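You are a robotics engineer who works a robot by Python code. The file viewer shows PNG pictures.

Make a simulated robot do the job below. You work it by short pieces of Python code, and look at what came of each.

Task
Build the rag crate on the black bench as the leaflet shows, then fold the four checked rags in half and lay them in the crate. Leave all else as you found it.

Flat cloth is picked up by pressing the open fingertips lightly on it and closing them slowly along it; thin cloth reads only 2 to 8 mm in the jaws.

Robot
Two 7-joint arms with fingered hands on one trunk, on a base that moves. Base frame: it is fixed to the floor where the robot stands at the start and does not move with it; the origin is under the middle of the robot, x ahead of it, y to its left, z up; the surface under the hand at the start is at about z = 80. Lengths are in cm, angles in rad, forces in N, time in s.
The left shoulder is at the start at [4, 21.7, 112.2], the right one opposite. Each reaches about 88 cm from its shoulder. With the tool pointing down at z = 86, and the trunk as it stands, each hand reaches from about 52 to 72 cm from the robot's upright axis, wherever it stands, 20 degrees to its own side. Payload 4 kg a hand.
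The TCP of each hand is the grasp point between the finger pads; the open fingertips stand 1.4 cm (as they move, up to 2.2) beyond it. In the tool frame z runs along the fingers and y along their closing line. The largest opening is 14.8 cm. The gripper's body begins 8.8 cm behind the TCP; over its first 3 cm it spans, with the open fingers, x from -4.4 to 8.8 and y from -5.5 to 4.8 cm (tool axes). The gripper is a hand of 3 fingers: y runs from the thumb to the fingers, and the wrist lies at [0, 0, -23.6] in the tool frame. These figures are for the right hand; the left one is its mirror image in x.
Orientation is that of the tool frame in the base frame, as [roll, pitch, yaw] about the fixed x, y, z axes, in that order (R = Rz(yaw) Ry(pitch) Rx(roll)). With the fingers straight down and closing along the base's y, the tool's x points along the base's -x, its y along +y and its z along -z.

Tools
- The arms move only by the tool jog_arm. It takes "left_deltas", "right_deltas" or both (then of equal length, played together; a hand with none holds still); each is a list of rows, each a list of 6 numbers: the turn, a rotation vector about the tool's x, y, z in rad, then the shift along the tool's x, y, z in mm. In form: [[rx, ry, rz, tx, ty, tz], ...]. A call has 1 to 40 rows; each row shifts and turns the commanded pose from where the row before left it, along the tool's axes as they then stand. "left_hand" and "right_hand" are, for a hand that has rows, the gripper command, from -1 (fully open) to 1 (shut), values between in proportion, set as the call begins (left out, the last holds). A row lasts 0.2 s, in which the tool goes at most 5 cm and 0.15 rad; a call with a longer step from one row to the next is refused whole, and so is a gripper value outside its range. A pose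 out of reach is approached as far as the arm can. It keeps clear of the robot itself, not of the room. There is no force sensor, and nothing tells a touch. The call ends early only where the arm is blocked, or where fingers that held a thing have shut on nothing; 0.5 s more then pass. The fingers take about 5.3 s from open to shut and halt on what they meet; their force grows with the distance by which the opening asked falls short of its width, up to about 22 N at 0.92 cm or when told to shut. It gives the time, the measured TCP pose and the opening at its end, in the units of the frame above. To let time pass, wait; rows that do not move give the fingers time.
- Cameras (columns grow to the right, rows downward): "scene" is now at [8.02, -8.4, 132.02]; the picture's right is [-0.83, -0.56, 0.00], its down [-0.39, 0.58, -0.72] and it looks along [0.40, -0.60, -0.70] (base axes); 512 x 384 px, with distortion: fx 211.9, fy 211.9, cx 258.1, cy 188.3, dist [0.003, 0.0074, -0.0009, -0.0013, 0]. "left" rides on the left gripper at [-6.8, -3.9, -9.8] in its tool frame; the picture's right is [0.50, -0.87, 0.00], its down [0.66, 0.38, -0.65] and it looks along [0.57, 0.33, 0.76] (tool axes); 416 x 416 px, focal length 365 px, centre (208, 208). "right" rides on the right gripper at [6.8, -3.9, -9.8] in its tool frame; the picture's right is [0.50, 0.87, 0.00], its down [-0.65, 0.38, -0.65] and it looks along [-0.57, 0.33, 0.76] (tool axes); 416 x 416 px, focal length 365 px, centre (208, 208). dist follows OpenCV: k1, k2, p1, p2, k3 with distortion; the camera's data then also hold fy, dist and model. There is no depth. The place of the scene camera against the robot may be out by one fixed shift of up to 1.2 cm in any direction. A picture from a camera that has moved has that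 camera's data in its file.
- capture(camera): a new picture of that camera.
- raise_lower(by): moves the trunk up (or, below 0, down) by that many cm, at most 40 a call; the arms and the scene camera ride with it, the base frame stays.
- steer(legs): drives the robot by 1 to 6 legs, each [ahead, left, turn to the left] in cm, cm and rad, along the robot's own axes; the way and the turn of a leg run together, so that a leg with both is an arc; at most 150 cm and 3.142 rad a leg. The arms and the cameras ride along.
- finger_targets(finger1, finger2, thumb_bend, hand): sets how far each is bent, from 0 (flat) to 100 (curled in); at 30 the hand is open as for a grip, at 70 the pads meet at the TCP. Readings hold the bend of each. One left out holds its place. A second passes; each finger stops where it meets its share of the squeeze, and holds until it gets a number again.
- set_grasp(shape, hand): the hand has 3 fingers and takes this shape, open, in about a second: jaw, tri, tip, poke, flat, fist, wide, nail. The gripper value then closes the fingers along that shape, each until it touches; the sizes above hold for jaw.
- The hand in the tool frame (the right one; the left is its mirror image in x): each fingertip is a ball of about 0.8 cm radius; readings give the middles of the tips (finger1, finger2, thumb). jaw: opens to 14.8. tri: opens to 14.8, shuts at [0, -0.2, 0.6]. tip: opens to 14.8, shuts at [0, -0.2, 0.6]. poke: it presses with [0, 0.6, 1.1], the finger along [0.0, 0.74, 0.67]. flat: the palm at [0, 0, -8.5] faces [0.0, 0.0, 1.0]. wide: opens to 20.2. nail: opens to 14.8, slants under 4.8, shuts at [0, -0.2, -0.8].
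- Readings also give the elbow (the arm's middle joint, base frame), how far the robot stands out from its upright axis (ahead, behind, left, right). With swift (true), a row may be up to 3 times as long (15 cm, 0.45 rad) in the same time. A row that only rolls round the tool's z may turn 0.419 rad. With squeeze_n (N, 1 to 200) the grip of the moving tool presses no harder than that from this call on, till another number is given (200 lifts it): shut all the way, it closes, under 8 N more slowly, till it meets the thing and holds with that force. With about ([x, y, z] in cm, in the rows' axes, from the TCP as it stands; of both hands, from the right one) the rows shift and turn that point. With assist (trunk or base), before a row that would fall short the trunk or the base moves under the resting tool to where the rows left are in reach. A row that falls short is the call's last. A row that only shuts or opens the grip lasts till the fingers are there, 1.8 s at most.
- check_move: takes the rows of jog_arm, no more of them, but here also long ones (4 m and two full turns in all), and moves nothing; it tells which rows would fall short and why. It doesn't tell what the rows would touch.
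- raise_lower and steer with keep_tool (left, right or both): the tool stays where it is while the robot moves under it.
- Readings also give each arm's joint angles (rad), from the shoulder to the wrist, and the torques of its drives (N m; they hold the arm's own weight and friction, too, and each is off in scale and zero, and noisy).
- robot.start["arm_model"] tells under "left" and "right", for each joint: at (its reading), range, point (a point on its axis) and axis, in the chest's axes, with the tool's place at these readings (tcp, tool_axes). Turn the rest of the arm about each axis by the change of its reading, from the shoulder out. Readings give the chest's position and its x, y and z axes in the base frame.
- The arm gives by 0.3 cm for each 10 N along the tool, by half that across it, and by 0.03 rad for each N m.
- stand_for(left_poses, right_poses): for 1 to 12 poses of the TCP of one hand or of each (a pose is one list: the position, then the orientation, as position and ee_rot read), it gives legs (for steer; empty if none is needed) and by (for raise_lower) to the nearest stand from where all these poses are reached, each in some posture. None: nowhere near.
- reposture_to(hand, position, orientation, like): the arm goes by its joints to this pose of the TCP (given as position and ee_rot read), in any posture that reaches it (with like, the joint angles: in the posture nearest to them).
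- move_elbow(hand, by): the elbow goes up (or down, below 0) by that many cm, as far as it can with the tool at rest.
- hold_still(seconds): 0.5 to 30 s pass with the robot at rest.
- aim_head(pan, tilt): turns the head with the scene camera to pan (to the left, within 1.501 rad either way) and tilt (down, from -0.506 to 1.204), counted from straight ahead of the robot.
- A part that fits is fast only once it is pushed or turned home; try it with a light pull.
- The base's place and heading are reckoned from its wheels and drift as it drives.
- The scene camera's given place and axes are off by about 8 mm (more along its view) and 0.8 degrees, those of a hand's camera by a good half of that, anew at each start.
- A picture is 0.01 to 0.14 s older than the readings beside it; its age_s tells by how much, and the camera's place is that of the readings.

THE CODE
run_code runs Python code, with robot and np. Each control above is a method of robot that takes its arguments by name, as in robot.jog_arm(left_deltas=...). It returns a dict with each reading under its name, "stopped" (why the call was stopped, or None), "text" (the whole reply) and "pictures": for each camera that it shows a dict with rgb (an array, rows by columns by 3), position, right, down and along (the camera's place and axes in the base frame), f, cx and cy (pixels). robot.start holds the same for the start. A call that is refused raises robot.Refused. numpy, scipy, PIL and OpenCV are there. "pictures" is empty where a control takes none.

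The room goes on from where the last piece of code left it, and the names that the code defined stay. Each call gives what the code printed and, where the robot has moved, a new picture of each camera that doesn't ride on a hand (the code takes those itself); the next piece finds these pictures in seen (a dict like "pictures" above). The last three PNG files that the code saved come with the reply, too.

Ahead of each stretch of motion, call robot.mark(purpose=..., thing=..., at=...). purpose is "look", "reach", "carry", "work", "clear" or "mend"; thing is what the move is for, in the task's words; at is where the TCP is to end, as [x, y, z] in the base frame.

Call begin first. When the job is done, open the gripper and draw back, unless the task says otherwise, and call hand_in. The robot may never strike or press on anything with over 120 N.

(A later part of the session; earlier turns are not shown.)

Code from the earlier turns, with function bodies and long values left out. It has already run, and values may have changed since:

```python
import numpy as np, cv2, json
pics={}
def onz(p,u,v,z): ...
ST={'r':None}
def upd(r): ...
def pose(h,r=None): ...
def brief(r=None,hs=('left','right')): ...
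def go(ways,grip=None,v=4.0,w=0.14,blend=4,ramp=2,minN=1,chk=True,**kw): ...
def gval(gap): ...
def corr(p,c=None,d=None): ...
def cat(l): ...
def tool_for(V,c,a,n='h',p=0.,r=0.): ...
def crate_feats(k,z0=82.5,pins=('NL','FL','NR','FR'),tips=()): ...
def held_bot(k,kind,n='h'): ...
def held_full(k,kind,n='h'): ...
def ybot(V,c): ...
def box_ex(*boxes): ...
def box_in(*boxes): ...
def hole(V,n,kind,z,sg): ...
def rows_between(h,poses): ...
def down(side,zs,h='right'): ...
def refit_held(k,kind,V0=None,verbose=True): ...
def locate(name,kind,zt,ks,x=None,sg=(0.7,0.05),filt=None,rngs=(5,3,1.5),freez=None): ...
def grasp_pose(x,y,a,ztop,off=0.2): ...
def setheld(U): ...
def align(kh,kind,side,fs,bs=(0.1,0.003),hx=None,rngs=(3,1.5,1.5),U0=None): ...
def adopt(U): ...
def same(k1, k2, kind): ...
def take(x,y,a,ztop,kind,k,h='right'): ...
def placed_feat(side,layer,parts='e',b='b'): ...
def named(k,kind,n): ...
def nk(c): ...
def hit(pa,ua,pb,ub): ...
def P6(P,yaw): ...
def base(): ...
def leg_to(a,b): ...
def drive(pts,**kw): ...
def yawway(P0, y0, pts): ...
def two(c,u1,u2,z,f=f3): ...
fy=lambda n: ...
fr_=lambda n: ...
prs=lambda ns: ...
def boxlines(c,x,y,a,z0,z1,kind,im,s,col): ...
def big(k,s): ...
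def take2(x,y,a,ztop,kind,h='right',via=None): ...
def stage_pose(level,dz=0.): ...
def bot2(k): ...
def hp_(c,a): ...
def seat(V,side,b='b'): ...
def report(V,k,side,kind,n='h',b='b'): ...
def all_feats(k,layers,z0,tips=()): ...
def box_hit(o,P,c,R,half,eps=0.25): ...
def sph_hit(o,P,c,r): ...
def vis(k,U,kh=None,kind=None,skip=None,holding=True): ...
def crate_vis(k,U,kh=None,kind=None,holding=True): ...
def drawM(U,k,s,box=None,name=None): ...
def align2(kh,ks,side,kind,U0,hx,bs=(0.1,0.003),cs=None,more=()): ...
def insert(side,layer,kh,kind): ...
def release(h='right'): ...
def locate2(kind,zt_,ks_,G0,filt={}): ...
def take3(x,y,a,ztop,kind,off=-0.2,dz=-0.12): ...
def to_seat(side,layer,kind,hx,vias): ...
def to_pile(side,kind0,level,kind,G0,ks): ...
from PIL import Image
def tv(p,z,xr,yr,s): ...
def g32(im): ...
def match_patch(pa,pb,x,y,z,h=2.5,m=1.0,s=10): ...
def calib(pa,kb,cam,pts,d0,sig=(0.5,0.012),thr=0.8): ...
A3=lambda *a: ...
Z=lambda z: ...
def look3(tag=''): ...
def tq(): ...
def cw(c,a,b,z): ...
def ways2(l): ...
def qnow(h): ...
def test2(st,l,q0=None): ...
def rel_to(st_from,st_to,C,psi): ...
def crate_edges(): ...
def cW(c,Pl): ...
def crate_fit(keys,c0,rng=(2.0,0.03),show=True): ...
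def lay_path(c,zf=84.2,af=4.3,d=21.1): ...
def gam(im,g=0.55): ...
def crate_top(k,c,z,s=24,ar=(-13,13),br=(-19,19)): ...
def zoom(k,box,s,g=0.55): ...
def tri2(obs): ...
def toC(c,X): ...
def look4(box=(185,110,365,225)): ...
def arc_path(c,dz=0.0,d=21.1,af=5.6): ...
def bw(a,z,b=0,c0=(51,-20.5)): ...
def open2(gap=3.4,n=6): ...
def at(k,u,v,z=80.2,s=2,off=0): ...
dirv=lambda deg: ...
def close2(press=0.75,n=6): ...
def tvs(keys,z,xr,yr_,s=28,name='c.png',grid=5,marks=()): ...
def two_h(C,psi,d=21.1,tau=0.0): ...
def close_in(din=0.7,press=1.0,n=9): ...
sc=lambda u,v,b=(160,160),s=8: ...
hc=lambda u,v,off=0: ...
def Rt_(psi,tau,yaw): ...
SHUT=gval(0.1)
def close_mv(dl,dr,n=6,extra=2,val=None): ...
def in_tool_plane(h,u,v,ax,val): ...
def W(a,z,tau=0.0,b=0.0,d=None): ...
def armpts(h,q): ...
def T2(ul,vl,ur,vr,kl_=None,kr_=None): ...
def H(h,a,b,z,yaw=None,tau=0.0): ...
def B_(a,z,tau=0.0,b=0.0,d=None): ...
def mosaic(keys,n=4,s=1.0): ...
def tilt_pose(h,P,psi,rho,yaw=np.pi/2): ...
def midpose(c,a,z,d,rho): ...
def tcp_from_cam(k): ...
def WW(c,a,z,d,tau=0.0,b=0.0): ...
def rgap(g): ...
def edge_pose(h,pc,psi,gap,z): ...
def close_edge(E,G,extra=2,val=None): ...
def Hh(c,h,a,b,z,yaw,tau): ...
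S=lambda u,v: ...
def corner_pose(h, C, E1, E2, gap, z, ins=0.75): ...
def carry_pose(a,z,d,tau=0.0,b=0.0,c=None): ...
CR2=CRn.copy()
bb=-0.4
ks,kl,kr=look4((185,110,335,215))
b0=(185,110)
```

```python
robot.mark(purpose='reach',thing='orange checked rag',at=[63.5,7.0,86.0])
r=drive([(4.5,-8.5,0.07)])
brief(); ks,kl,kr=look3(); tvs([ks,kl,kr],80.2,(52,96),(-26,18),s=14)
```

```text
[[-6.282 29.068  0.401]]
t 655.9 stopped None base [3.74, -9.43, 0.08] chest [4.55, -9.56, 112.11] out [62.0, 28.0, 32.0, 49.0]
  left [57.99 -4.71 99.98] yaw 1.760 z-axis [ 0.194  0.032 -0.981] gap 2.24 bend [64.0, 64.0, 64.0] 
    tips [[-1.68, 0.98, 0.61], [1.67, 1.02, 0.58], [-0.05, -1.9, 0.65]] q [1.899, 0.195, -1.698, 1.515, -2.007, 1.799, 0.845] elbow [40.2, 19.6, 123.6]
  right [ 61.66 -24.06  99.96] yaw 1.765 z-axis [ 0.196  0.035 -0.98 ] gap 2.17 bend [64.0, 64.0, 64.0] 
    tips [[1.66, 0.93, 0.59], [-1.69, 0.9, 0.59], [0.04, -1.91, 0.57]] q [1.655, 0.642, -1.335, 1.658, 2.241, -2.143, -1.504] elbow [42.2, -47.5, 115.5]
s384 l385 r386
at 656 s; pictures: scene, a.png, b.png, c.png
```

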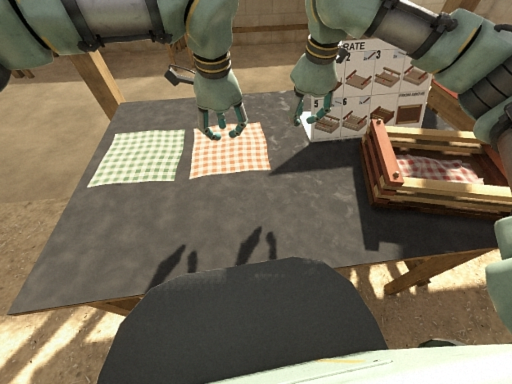

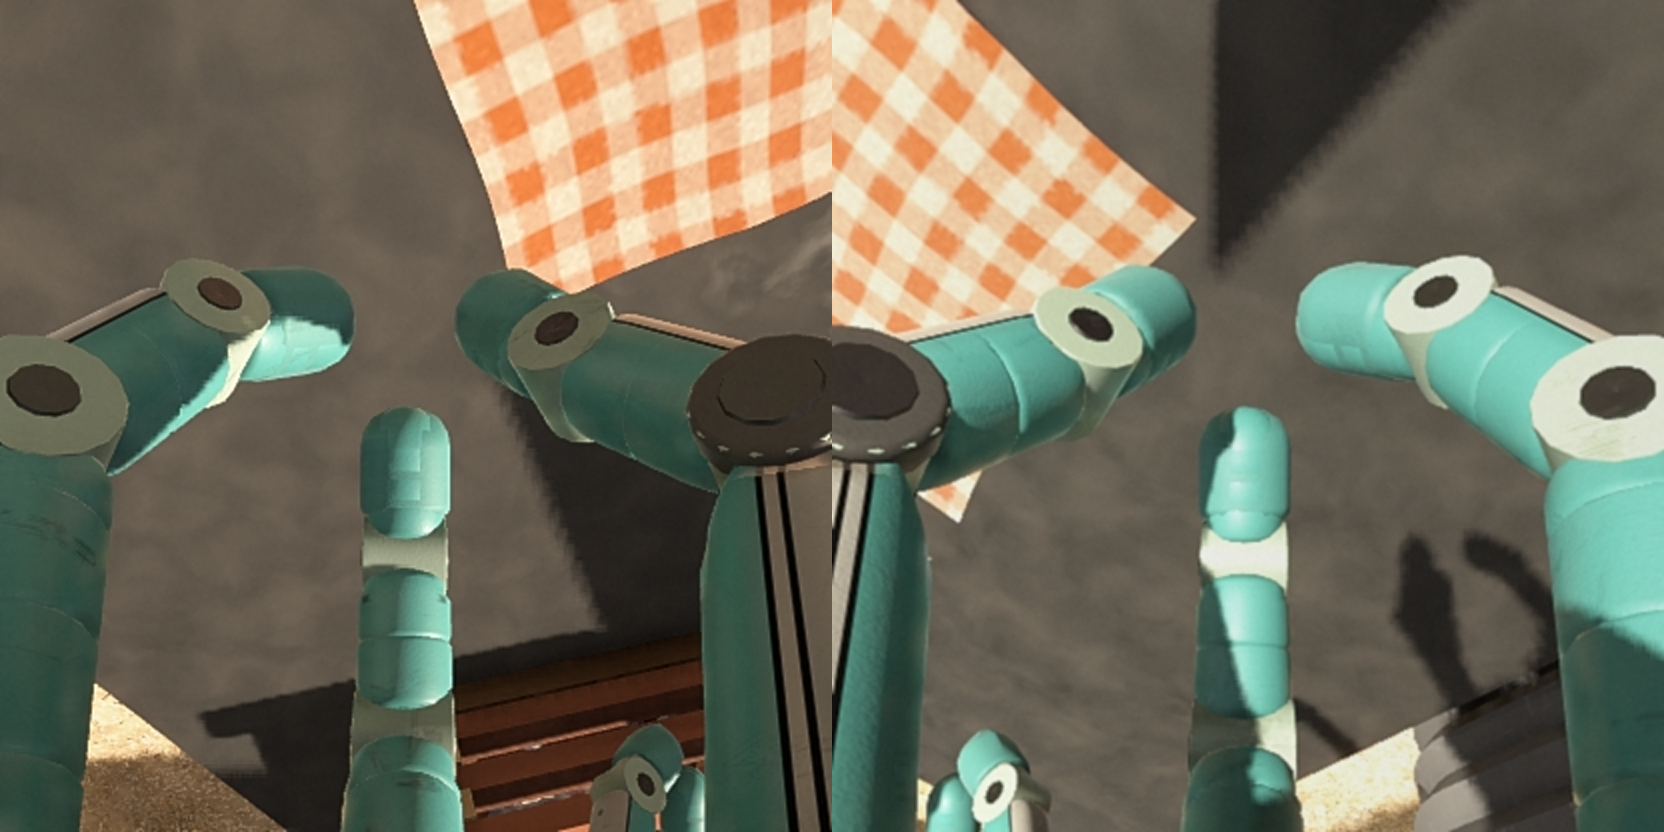

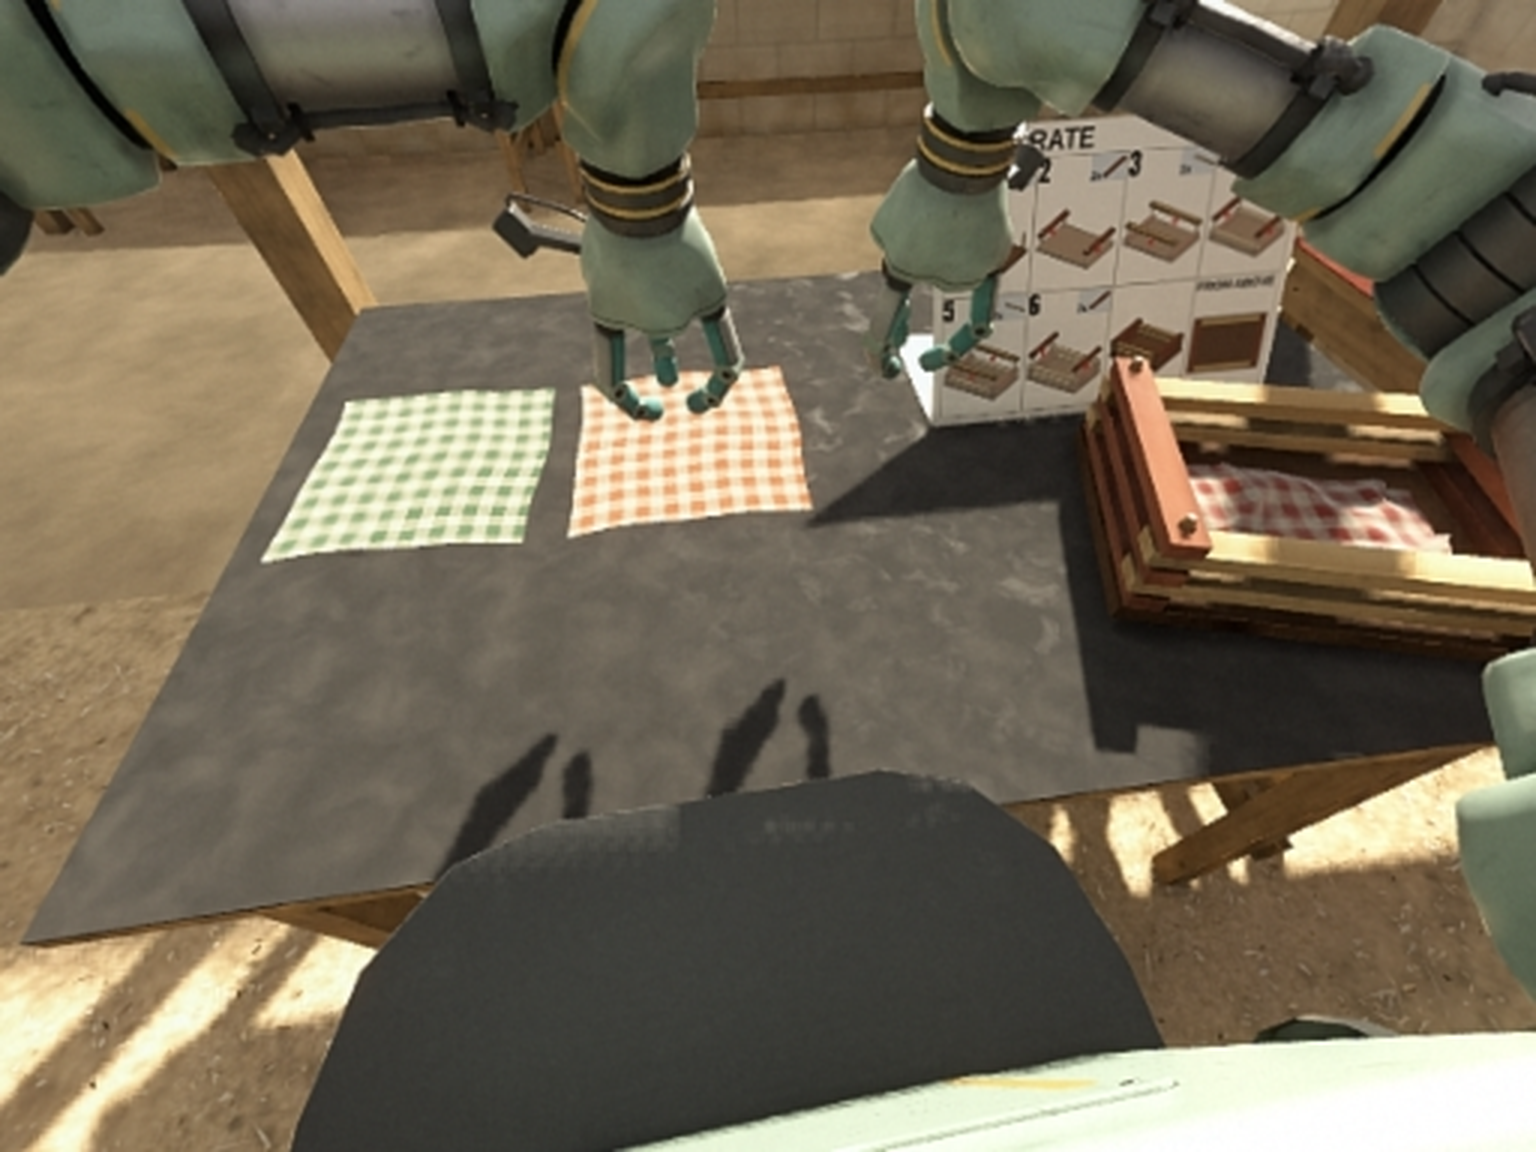

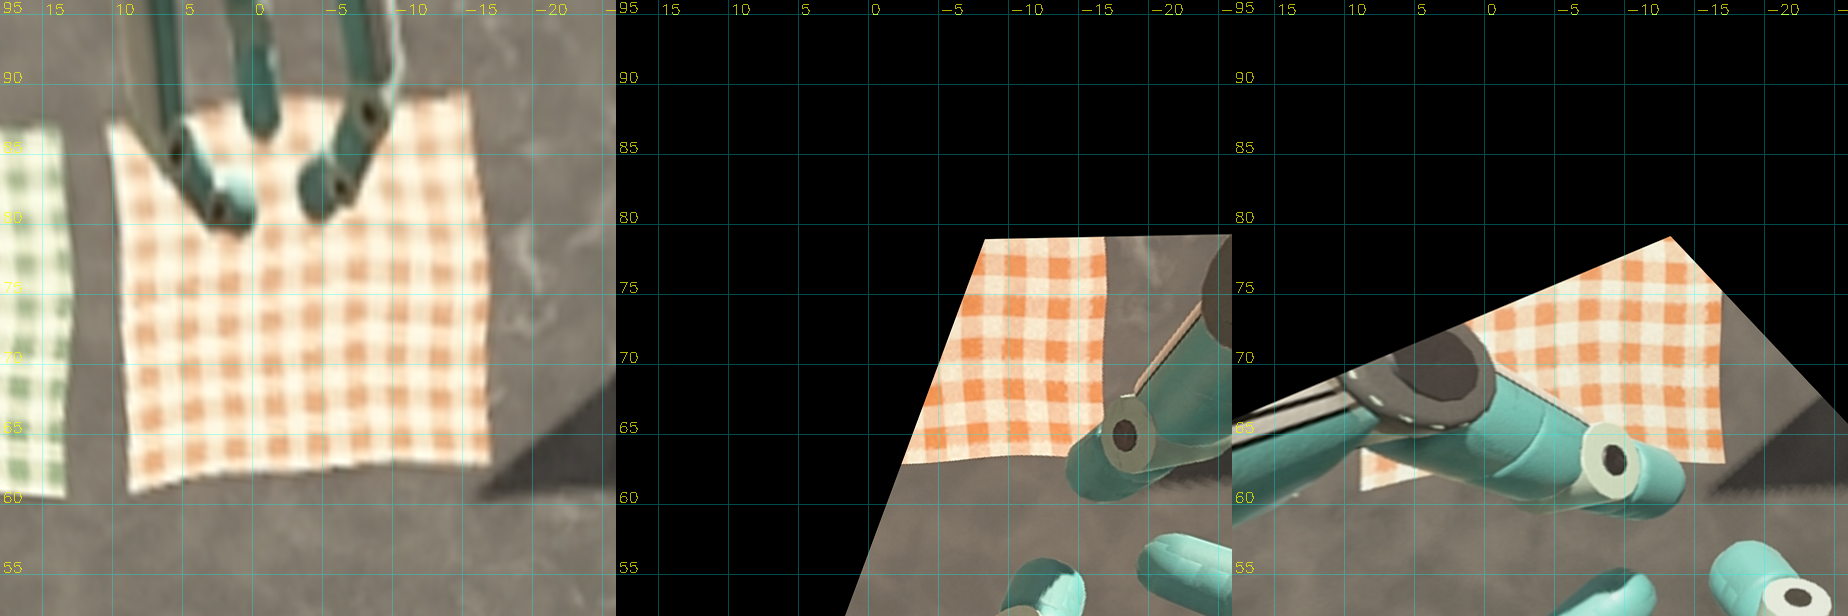

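```python
PL=corner_pose('left',(60.95,8.9),(66,9.25),(62.0,4.5),4.0,85.5,ins=0.7)
PR=corner_pose('right',(62.95,-17.15),(67,-16.8),(63.25,-12),4.0,85.5,ins=0.7)
robot.mark(purpose='reach',thing='orange checked rag',at=[float(x) for x in PL[0]])
r=go({'left':[(PL[0]+A3(-0.5,-1,3),PL[1]),PL],'right':[(PR[0]+A3(0,-1,3),PR[1]),PR]},grip={'left':gval(4.0),'right':gval(4.0)},v=3.0,blend=2)
ks,kl,kr=look4((170,100,300,200)); brief(); tvs([kl,kr],80.2,(56,72),(-21,13),s=26,grid=2)
```

```text
left TCP [62.99  7.4 ] yaw 114 thumb [65.5  8.5] finger [62.7  4.7]
right TCP [ 64.66 -15.39] yaw 76 thumb [ 67.3 -16.1] finger [ 63.9 -12.7]
s387 l388 r389
t 658.7 stopped None base [3.75, -9.44, 0.08] chest [4.59, -9.41, 112.11] out [67.0, 28.0, 38.0, 38.0]
  left [62.99  7.5  85.49] yaw 1.986 z-axis [ 0.001 -0.002 -1.   ] gap 3.92 bend [59.0, 59.0, 59.0] 
    tips [[-2.43, 1.4, 0.6], [2.31, 1.37, 0.66], [-0.05, -2.82, 0.58]] q [1.628, 0.332, -1.784, 1.208, -1.965, 1.684, 0.681] elbow [40.7, 24.6, 113.6]
  right [ 64.66 -15.24  85.49] yaw 1.322 z-axis [-0.002 -0.002 -1.   ] gap 3.88 bend [59.0, 59.0, 59.0] 
    tips [[2.39, 1.42, 0.64], [-2.36, 1.37, 0.56], [-0.05, -2.76, 0.58]] q [1.459, 0.323, -1.447, 1.211, 2.086, -1.972, -1.281] elbow [45.8, -36.4, 108.6]
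at 659 s; pictures: scene, a.png, b.png, c.png
```

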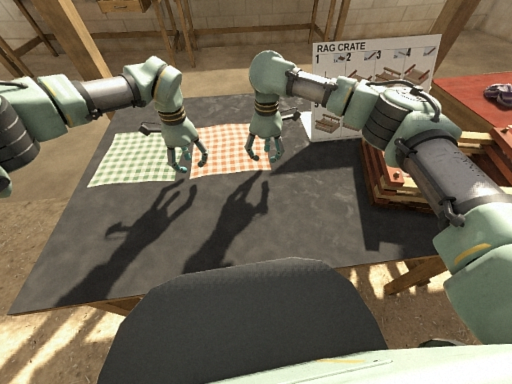

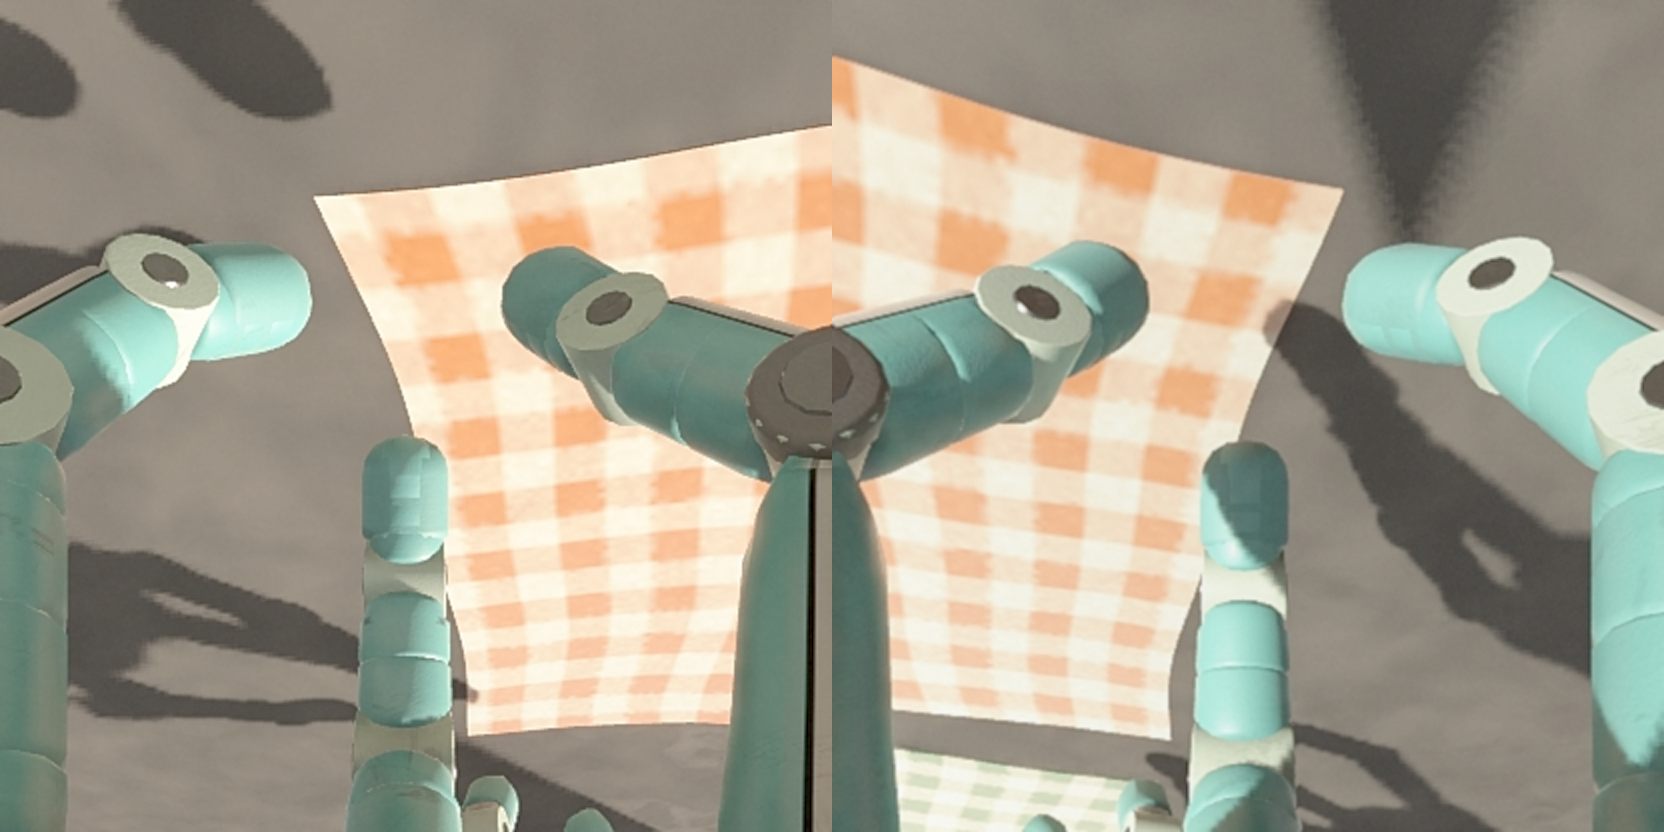

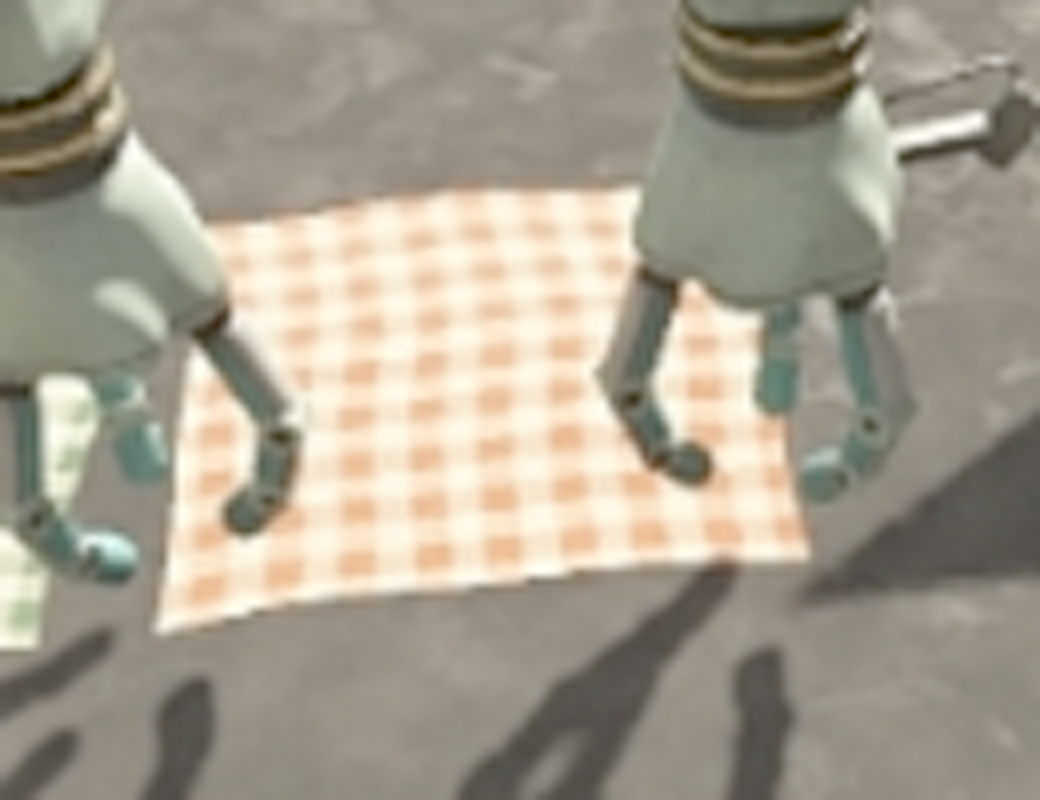

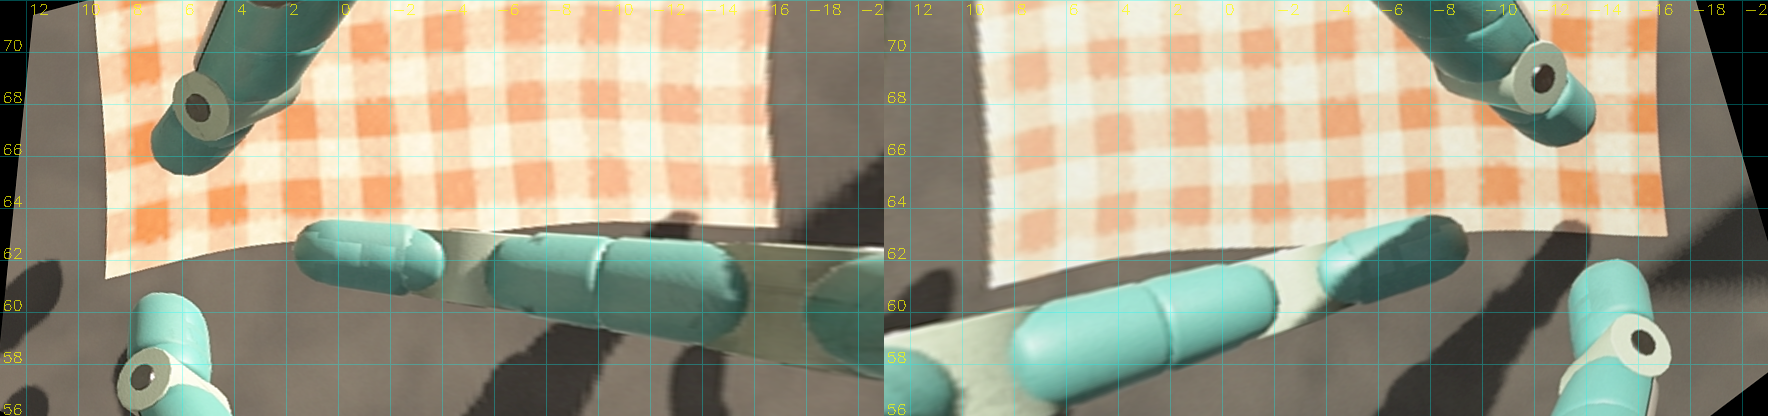

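```python
cl=[at(kl,*p,z=80.15) for p in [(314,197),(560,171),(402,388)]]
cr=[at(kr,*p,z=80.15,off=832) for p in [(1343,189),(1110,142),(1256,395)]]
print(np.round(cl,2),np.round(cr,2))
PL=corner_pose('left',*cl,3.95,81.47,ins=0.65); PR=corner_pose('right',*cr,3.95,81.47,ins=0.65)
r=go({'left':[(PL[0]+A3(0,0,1.5),PL[1]),PL],'right':[(PR[0]+A3(0,0,1.5),PR[1]),PR]},v=1.0,blend=1)
ks,kl,kr=look4((170,100,300,200)); brief()
```

```text
[[61.29  8.93 80.15]
 [66.6   8.97 80.15]
 [62.59  3.4  80.15]] [[ 62.93 -17.1   80.15]
 [ 67.95 -16.67  80.15]
 [ 63.05 -11.05  80.15]]
left TCP [63.37  7.3 ] yaw 112 thumb [65.9  8.3] finger [63.   4.6]
right TCP [ 64.46 -15.47] yaw 77 thumb [ 67.1 -16.1] finger [ 63.7 -12.8]
s390 l391 r392
t 660.7 stopped None base [3.75, -9.44, 0.08] chest [4.53, -9.44, 112.12] out [68.0, 28.0, 38.0, 38.0]
  left [63.38  7.22 81.72] yaw 1.952 z-axis [-0.001 -0.002 -1.   ] gap 3.95 bend [59.0, 59.0, 59.0] 
    tips [[-2.48, 1.31, 0.62], [2.31, 1.37, 0.66], [-0.05, -2.82, 0.58]] q [1.56, 0.307, -1.791, 1.154, -1.976, 1.625, 0.648] elbow [41.0, 23.7, 111.1]
  right [ 64.43 -15.5   81.62] yaw 1.339 z-axis [ 0.006 -0.002 -1.   ] gap 3.92 bend [59.0, 60.0, 59.0] 
    tips [[2.39, 1.42, 0.64], [-2.36, 1.37, 0.56], [-0.05, -2.76, 0.58]] q [1.384, 0.328, -1.438, 1.216, 1.986, -1.909, -1.332] elbow [45.4, -36.6, 106.0]
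at 661 s; pictures: scene, a.png, b.png
```

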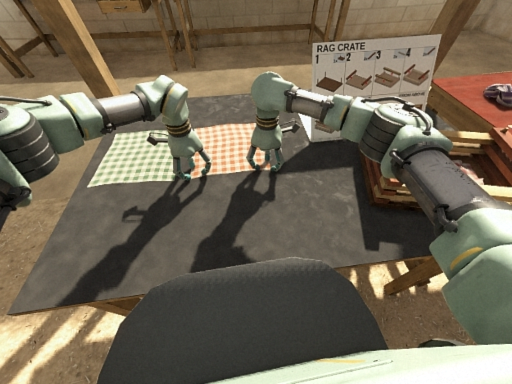

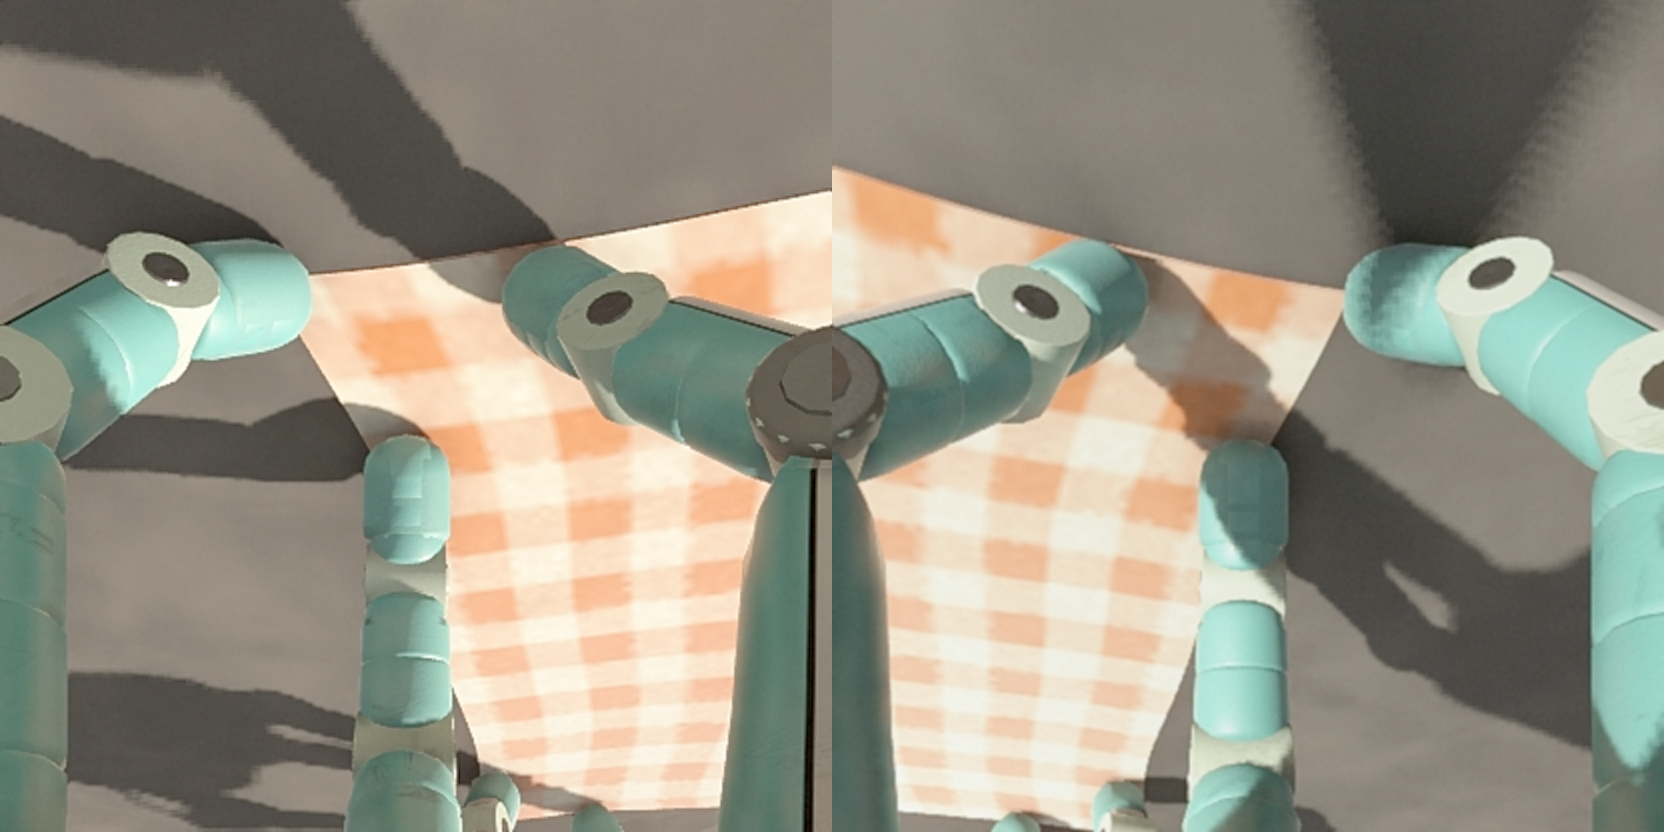

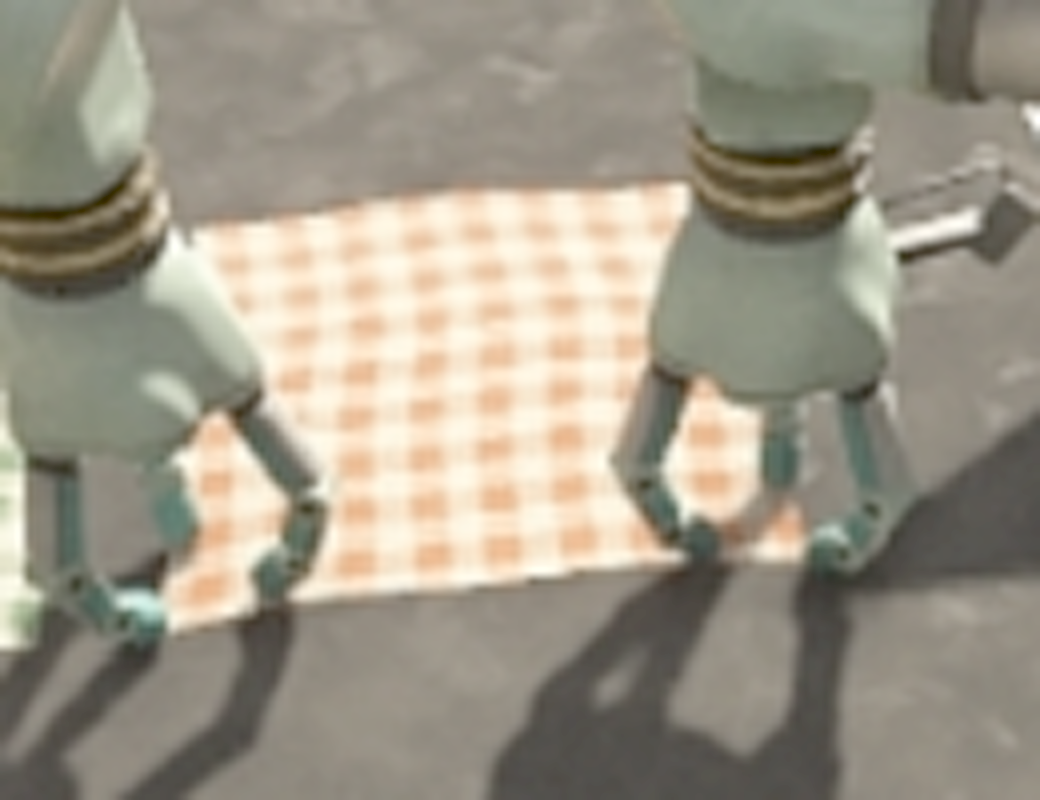

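```python
r=close_mv((0,-0.75,0.08),(0,0.75,0),n=3,extra=0,val=gval(2.6))
ks,kl,kr=look4((170,100,300,200)); brief()
```

```text
s393 l394 r395
t 661.8 stopped stopped in row 3 (left hand): the held thing left the tool; the commanded pose is now the measured one base [3.75, -9.44, 0.08] chest [4.57, -9.42, 112.11] out [67.0, 28.0, 37.0, 37.0]
  left [63.38  6.48 81.65] yaw 1.952 z-axis [-0.003 -0.001 -1.   ] gap 2.38 bend [66.0, 66.0, 64.0] 
    tips [[-1.38, 0.86, 0.4], [1.43, 0.76, 0.36], [0.04, -1.77, 0.51]] q [1.559, 0.291, -1.789, 1.147, -1.976, 1.627, 0.658] elbow [41.1, 23.1, 111.1]
  right [ 64.38 -14.79  81.46] yaw 1.339 z-axis [ 0.005 -0.003 -1.   ] gap 2.13 bend [71.0, 70.0, 65.0] 
    tips [[0.76, 0.49, 0.23], [-1.05, 0.55, 0.23], [0.06, -1.29, 0.25]] q [1.384, 0.311, -1.44, 1.204, 1.984, -1.909, -1.326] elbow [45.5, -36.0, 105.9]
at 662 s; pictures: scene, a.png, b.png
```

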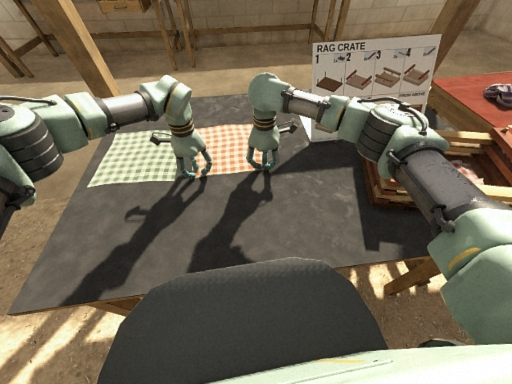

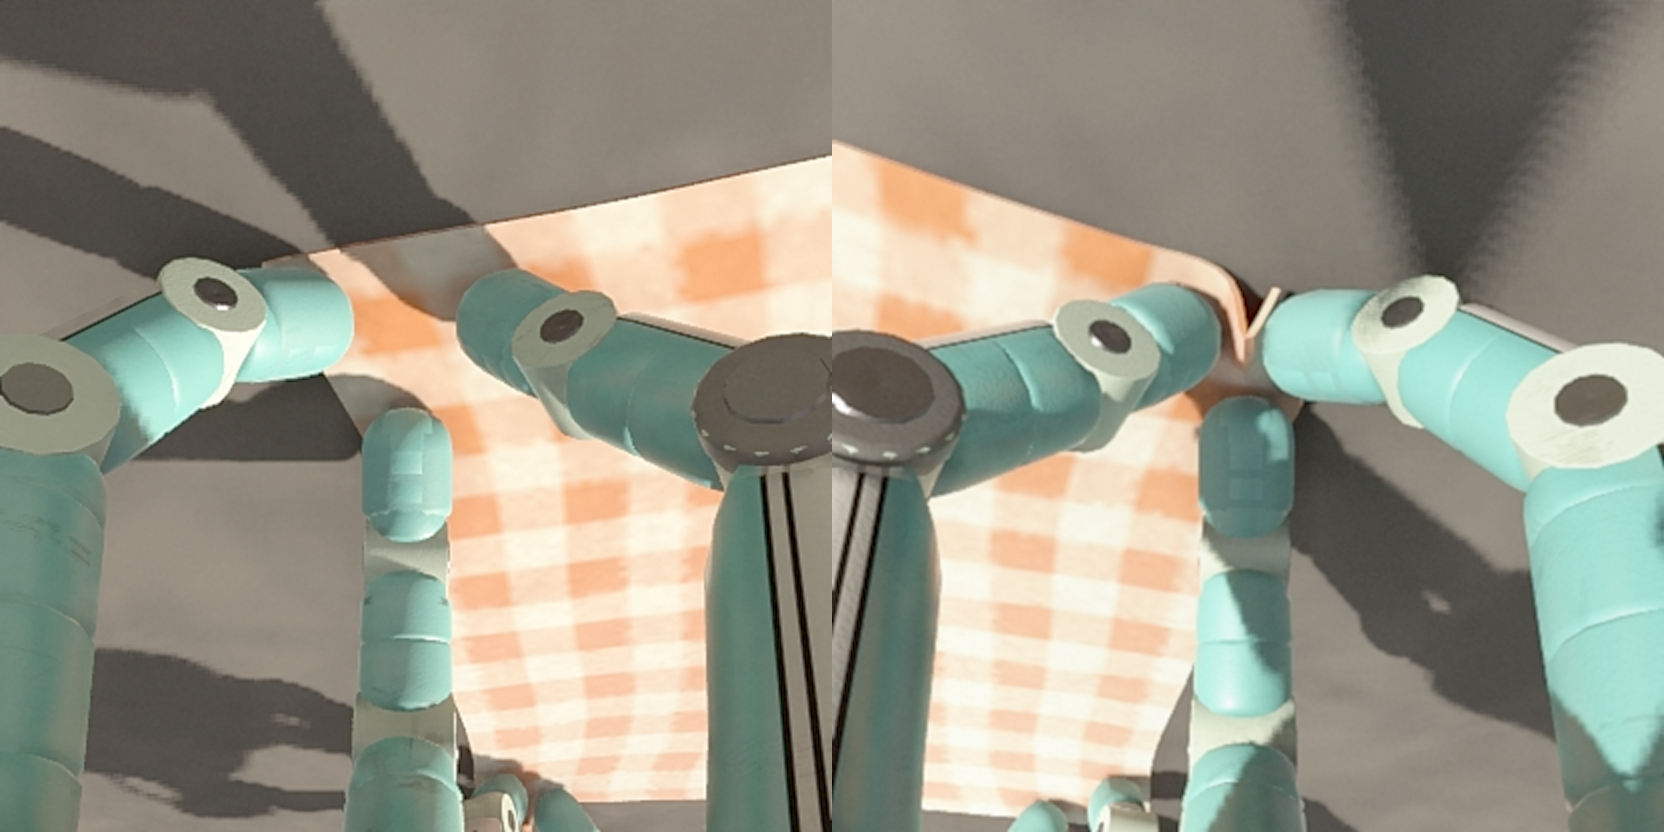

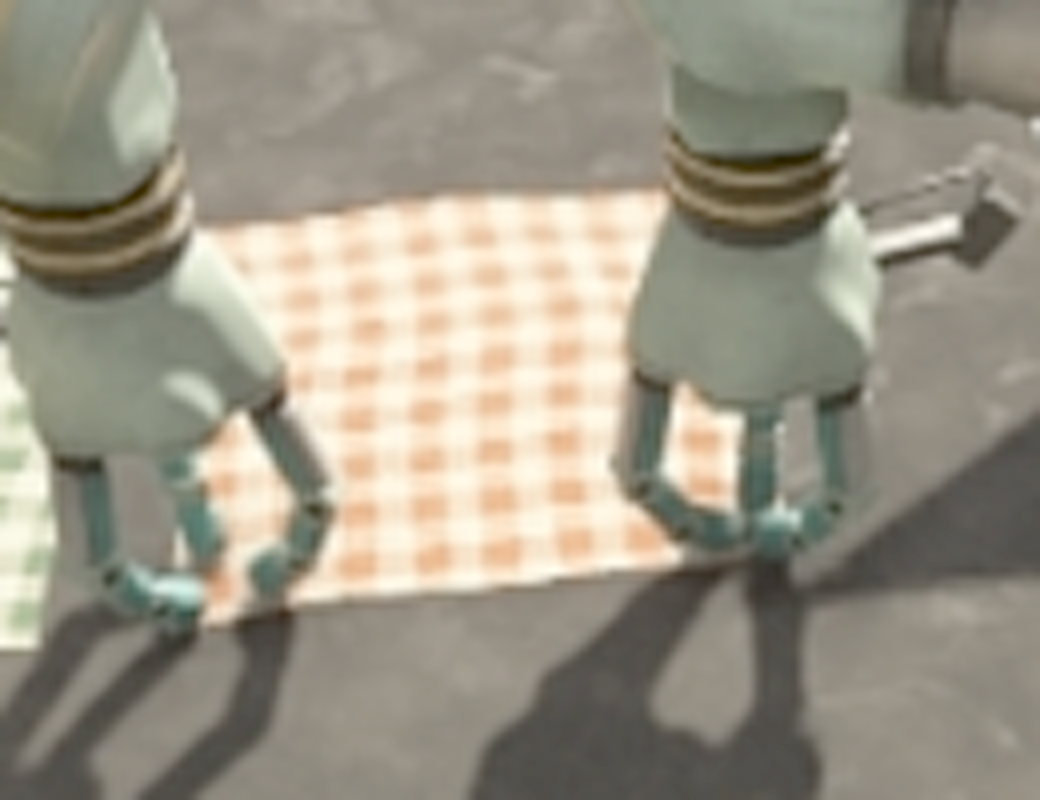

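```python
print(ST['r']['text'][:1500])
ks,kl,kr=look4((170,100,300,200))
st=pics[kl]['state']; print({k:st[k] for k in st if any(s in k for s in ('bend','fingertips','position','gap'))} if isinstance(st,dict) else type(st))
```

```text
time: 661.8
left_position: [63.38, 6.48, 81.65]
left_ee_rot: [3.138, 0.0, -1.19]
left_finger_gap: 2.38
left_shape: jaw
left_bend: [66.0, 66.0, 64.0]
left_fingertips: [[-1.38, 0.86, 0.4], [1.43, 0.76, 0.36], [0.04, -1.77, 0.51]]
left_joint angles: [1.559, 0.291, -1.789, 1.147, -1.976, 1.627, 0.658]
left_joint torques: [19.13, -3.48, 3.53, 0.54, -0.27, -0.27, 0.01]
left_elbow: [41.1, 23.1, 111.1]
right_position: [64.38, -14.79, 81.46]
right_ee_rot: [-3.136, -0.002, -1.803]
right_finger_gap: 2.13
right_shape: jaw
right_bend: [71.0, 70.0, 65.0]
right_fingertips: [[0.76, 0.49, 0.23], [-1.05, 0.55, 0.23], [0.06, -1.29, 0.25]]
right_joint angles: [1.384, 0.311, -1.44, 1.204, 1.984, -1.909, -1.326]
right_joint torques: [26.96, -0.44, 7.45, 2.53, -0.09, -0.14, -0.05]
right_elbow: [45.5, -36.0, 105.9]
left joints allow a turn about the tool's z of: [3.665, -2.618]
right joints allow a turn about the tool's z of: [4.887, -1.745]
trunk travel left (down, up): [-29.2, 21.4]
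robot x, y, heading: [3.75, -9.44, 0.08]
stands out: [67.0, 28.0, 37.0, 37.0]
chest position: [4.57, -9.42, 112.11]
chest axes: [[0.9963, 0.0855, -0.0054], [-0.0855, 0.9963, 0.0], [0.0054, 0.0004, 1.0]]
head pan, tilt: [-0.148, 0.901]
stopped in row 3 (left hand): the held thing left the tool; the commanded pose is now the measured one
s396 l397 r398
{'left_position': [63.38, 6.48, 81.65], 'left_finger_gap': 2.38, 'left_bend': [66.0, 66.0, 64.0], 'left_fingertips': [[-1.38, 0.86, 0.4], [1.43, 0.76, 0.36], [0.04, -1.77, 0.51]], 'right_position': [64.38, -14.79, 81.46], 'right_finger_gap': 2.13, 'right_bend': [71.0, 70.0, 65.0], 'right_fingertips': [[0.76, 0.49, 0.23], [-1.05, 0.55, 0.23], [0.06, -1.29, 0.25]], 'chest position': [4.57, -9.42, 112.11]}
at 662 s; pictures: a.png, b.png
```

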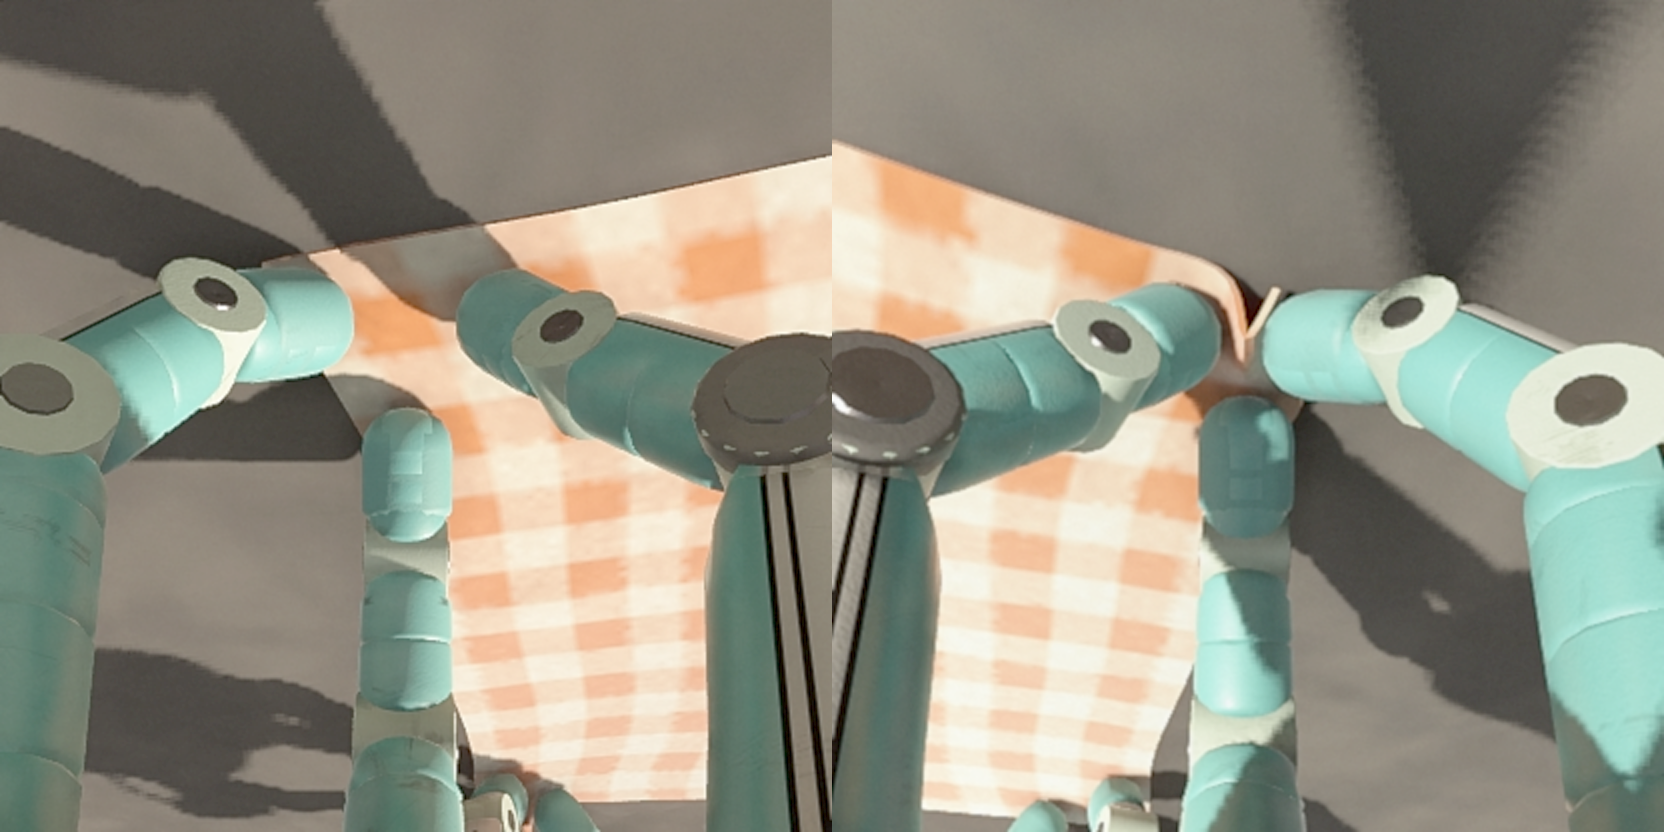

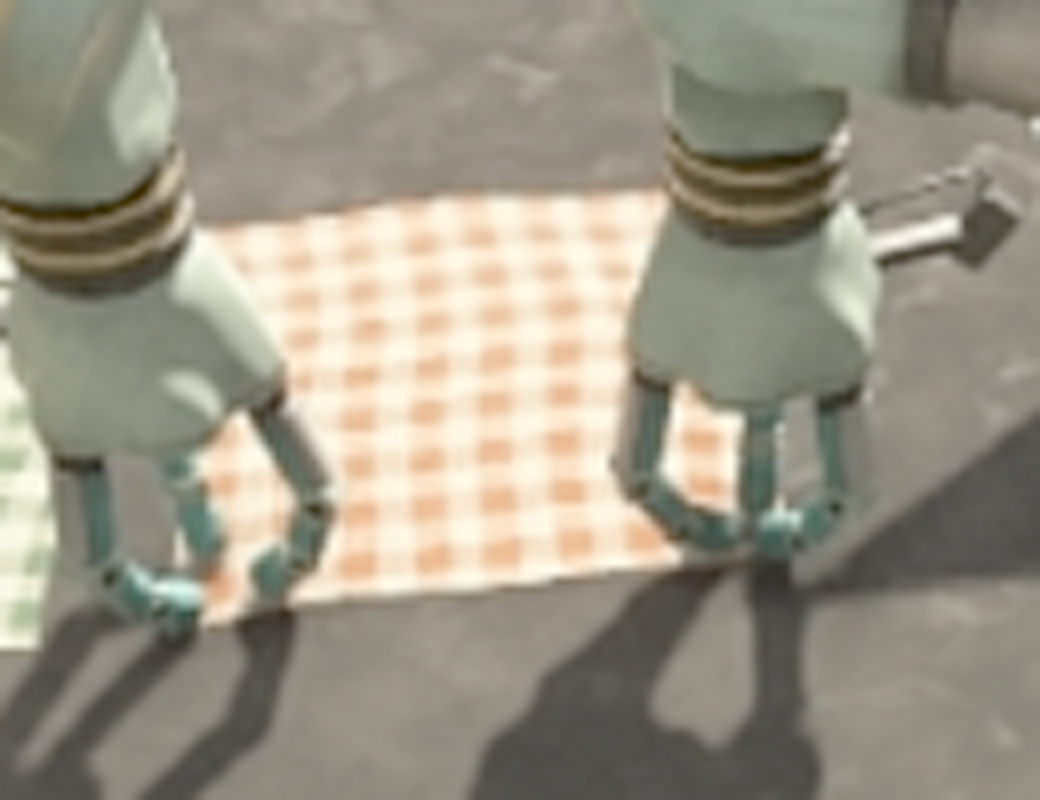

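```python
robot.mark(purpose='mend',thing='orange checked rag',at=[63.0,7.7,83.0])
Rl=pose('left')[1]
d=Rl.T@A3(-0.4,1.2,0)*10
rl=[[0,0,0,0,0,-5]]*2+[[0,0,0,float(d[0])/4,float(d[1])/4,-1]]*4+[[0]*6]
r=upd(robot.jog_arm(left_deltas=rl,right_deltas=[[0]*6]*len(rl),left_hand=gval(4.4),right_hand=SHUT,squeeze_n=12))
ks,kl,kr=look4((170,100,300,200)); brief()
```

```text
s399 l400 r401
t 663.7 stopped None base [3.75, -9.44, 0.08] chest [4.58, -9.4, 112.11] out [67.0, 28.0, 38.0, 37.0]
  left [62.98  7.69 83.  ] yaw 1.952 z-axis [-0.003 -0.003 -1.   ] gap 4.58 bend [58.0, 58.0, 58.0] 
    tips [[-2.6, 1.47, 0.52], [2.6, 1.53, 0.65], [-0.07, -3.05, 0.59]] q [1.587, 0.33, -1.791, 1.192, -1.97, 1.642, 0.654] elbow [40.7, 24.5, 112.1]
  right [ 64.42 -14.77  81.51] yaw 1.339 z-axis [ 0.005 -0.001 -1.   ] gap 1.36 bend [71.0, 71.0, 67.0] 
    tips [[0.69, 0.42, 0.34], [-0.66, 0.39, 0.17], [0.06, -1.03, 0.25]] q [1.384, 0.311, -1.44, 1.204, 1.984, -1.909, -1.328] elbow [45.5, -36.0, 106.0]
at 664 s; pictures: scene, a.png, b.png
```

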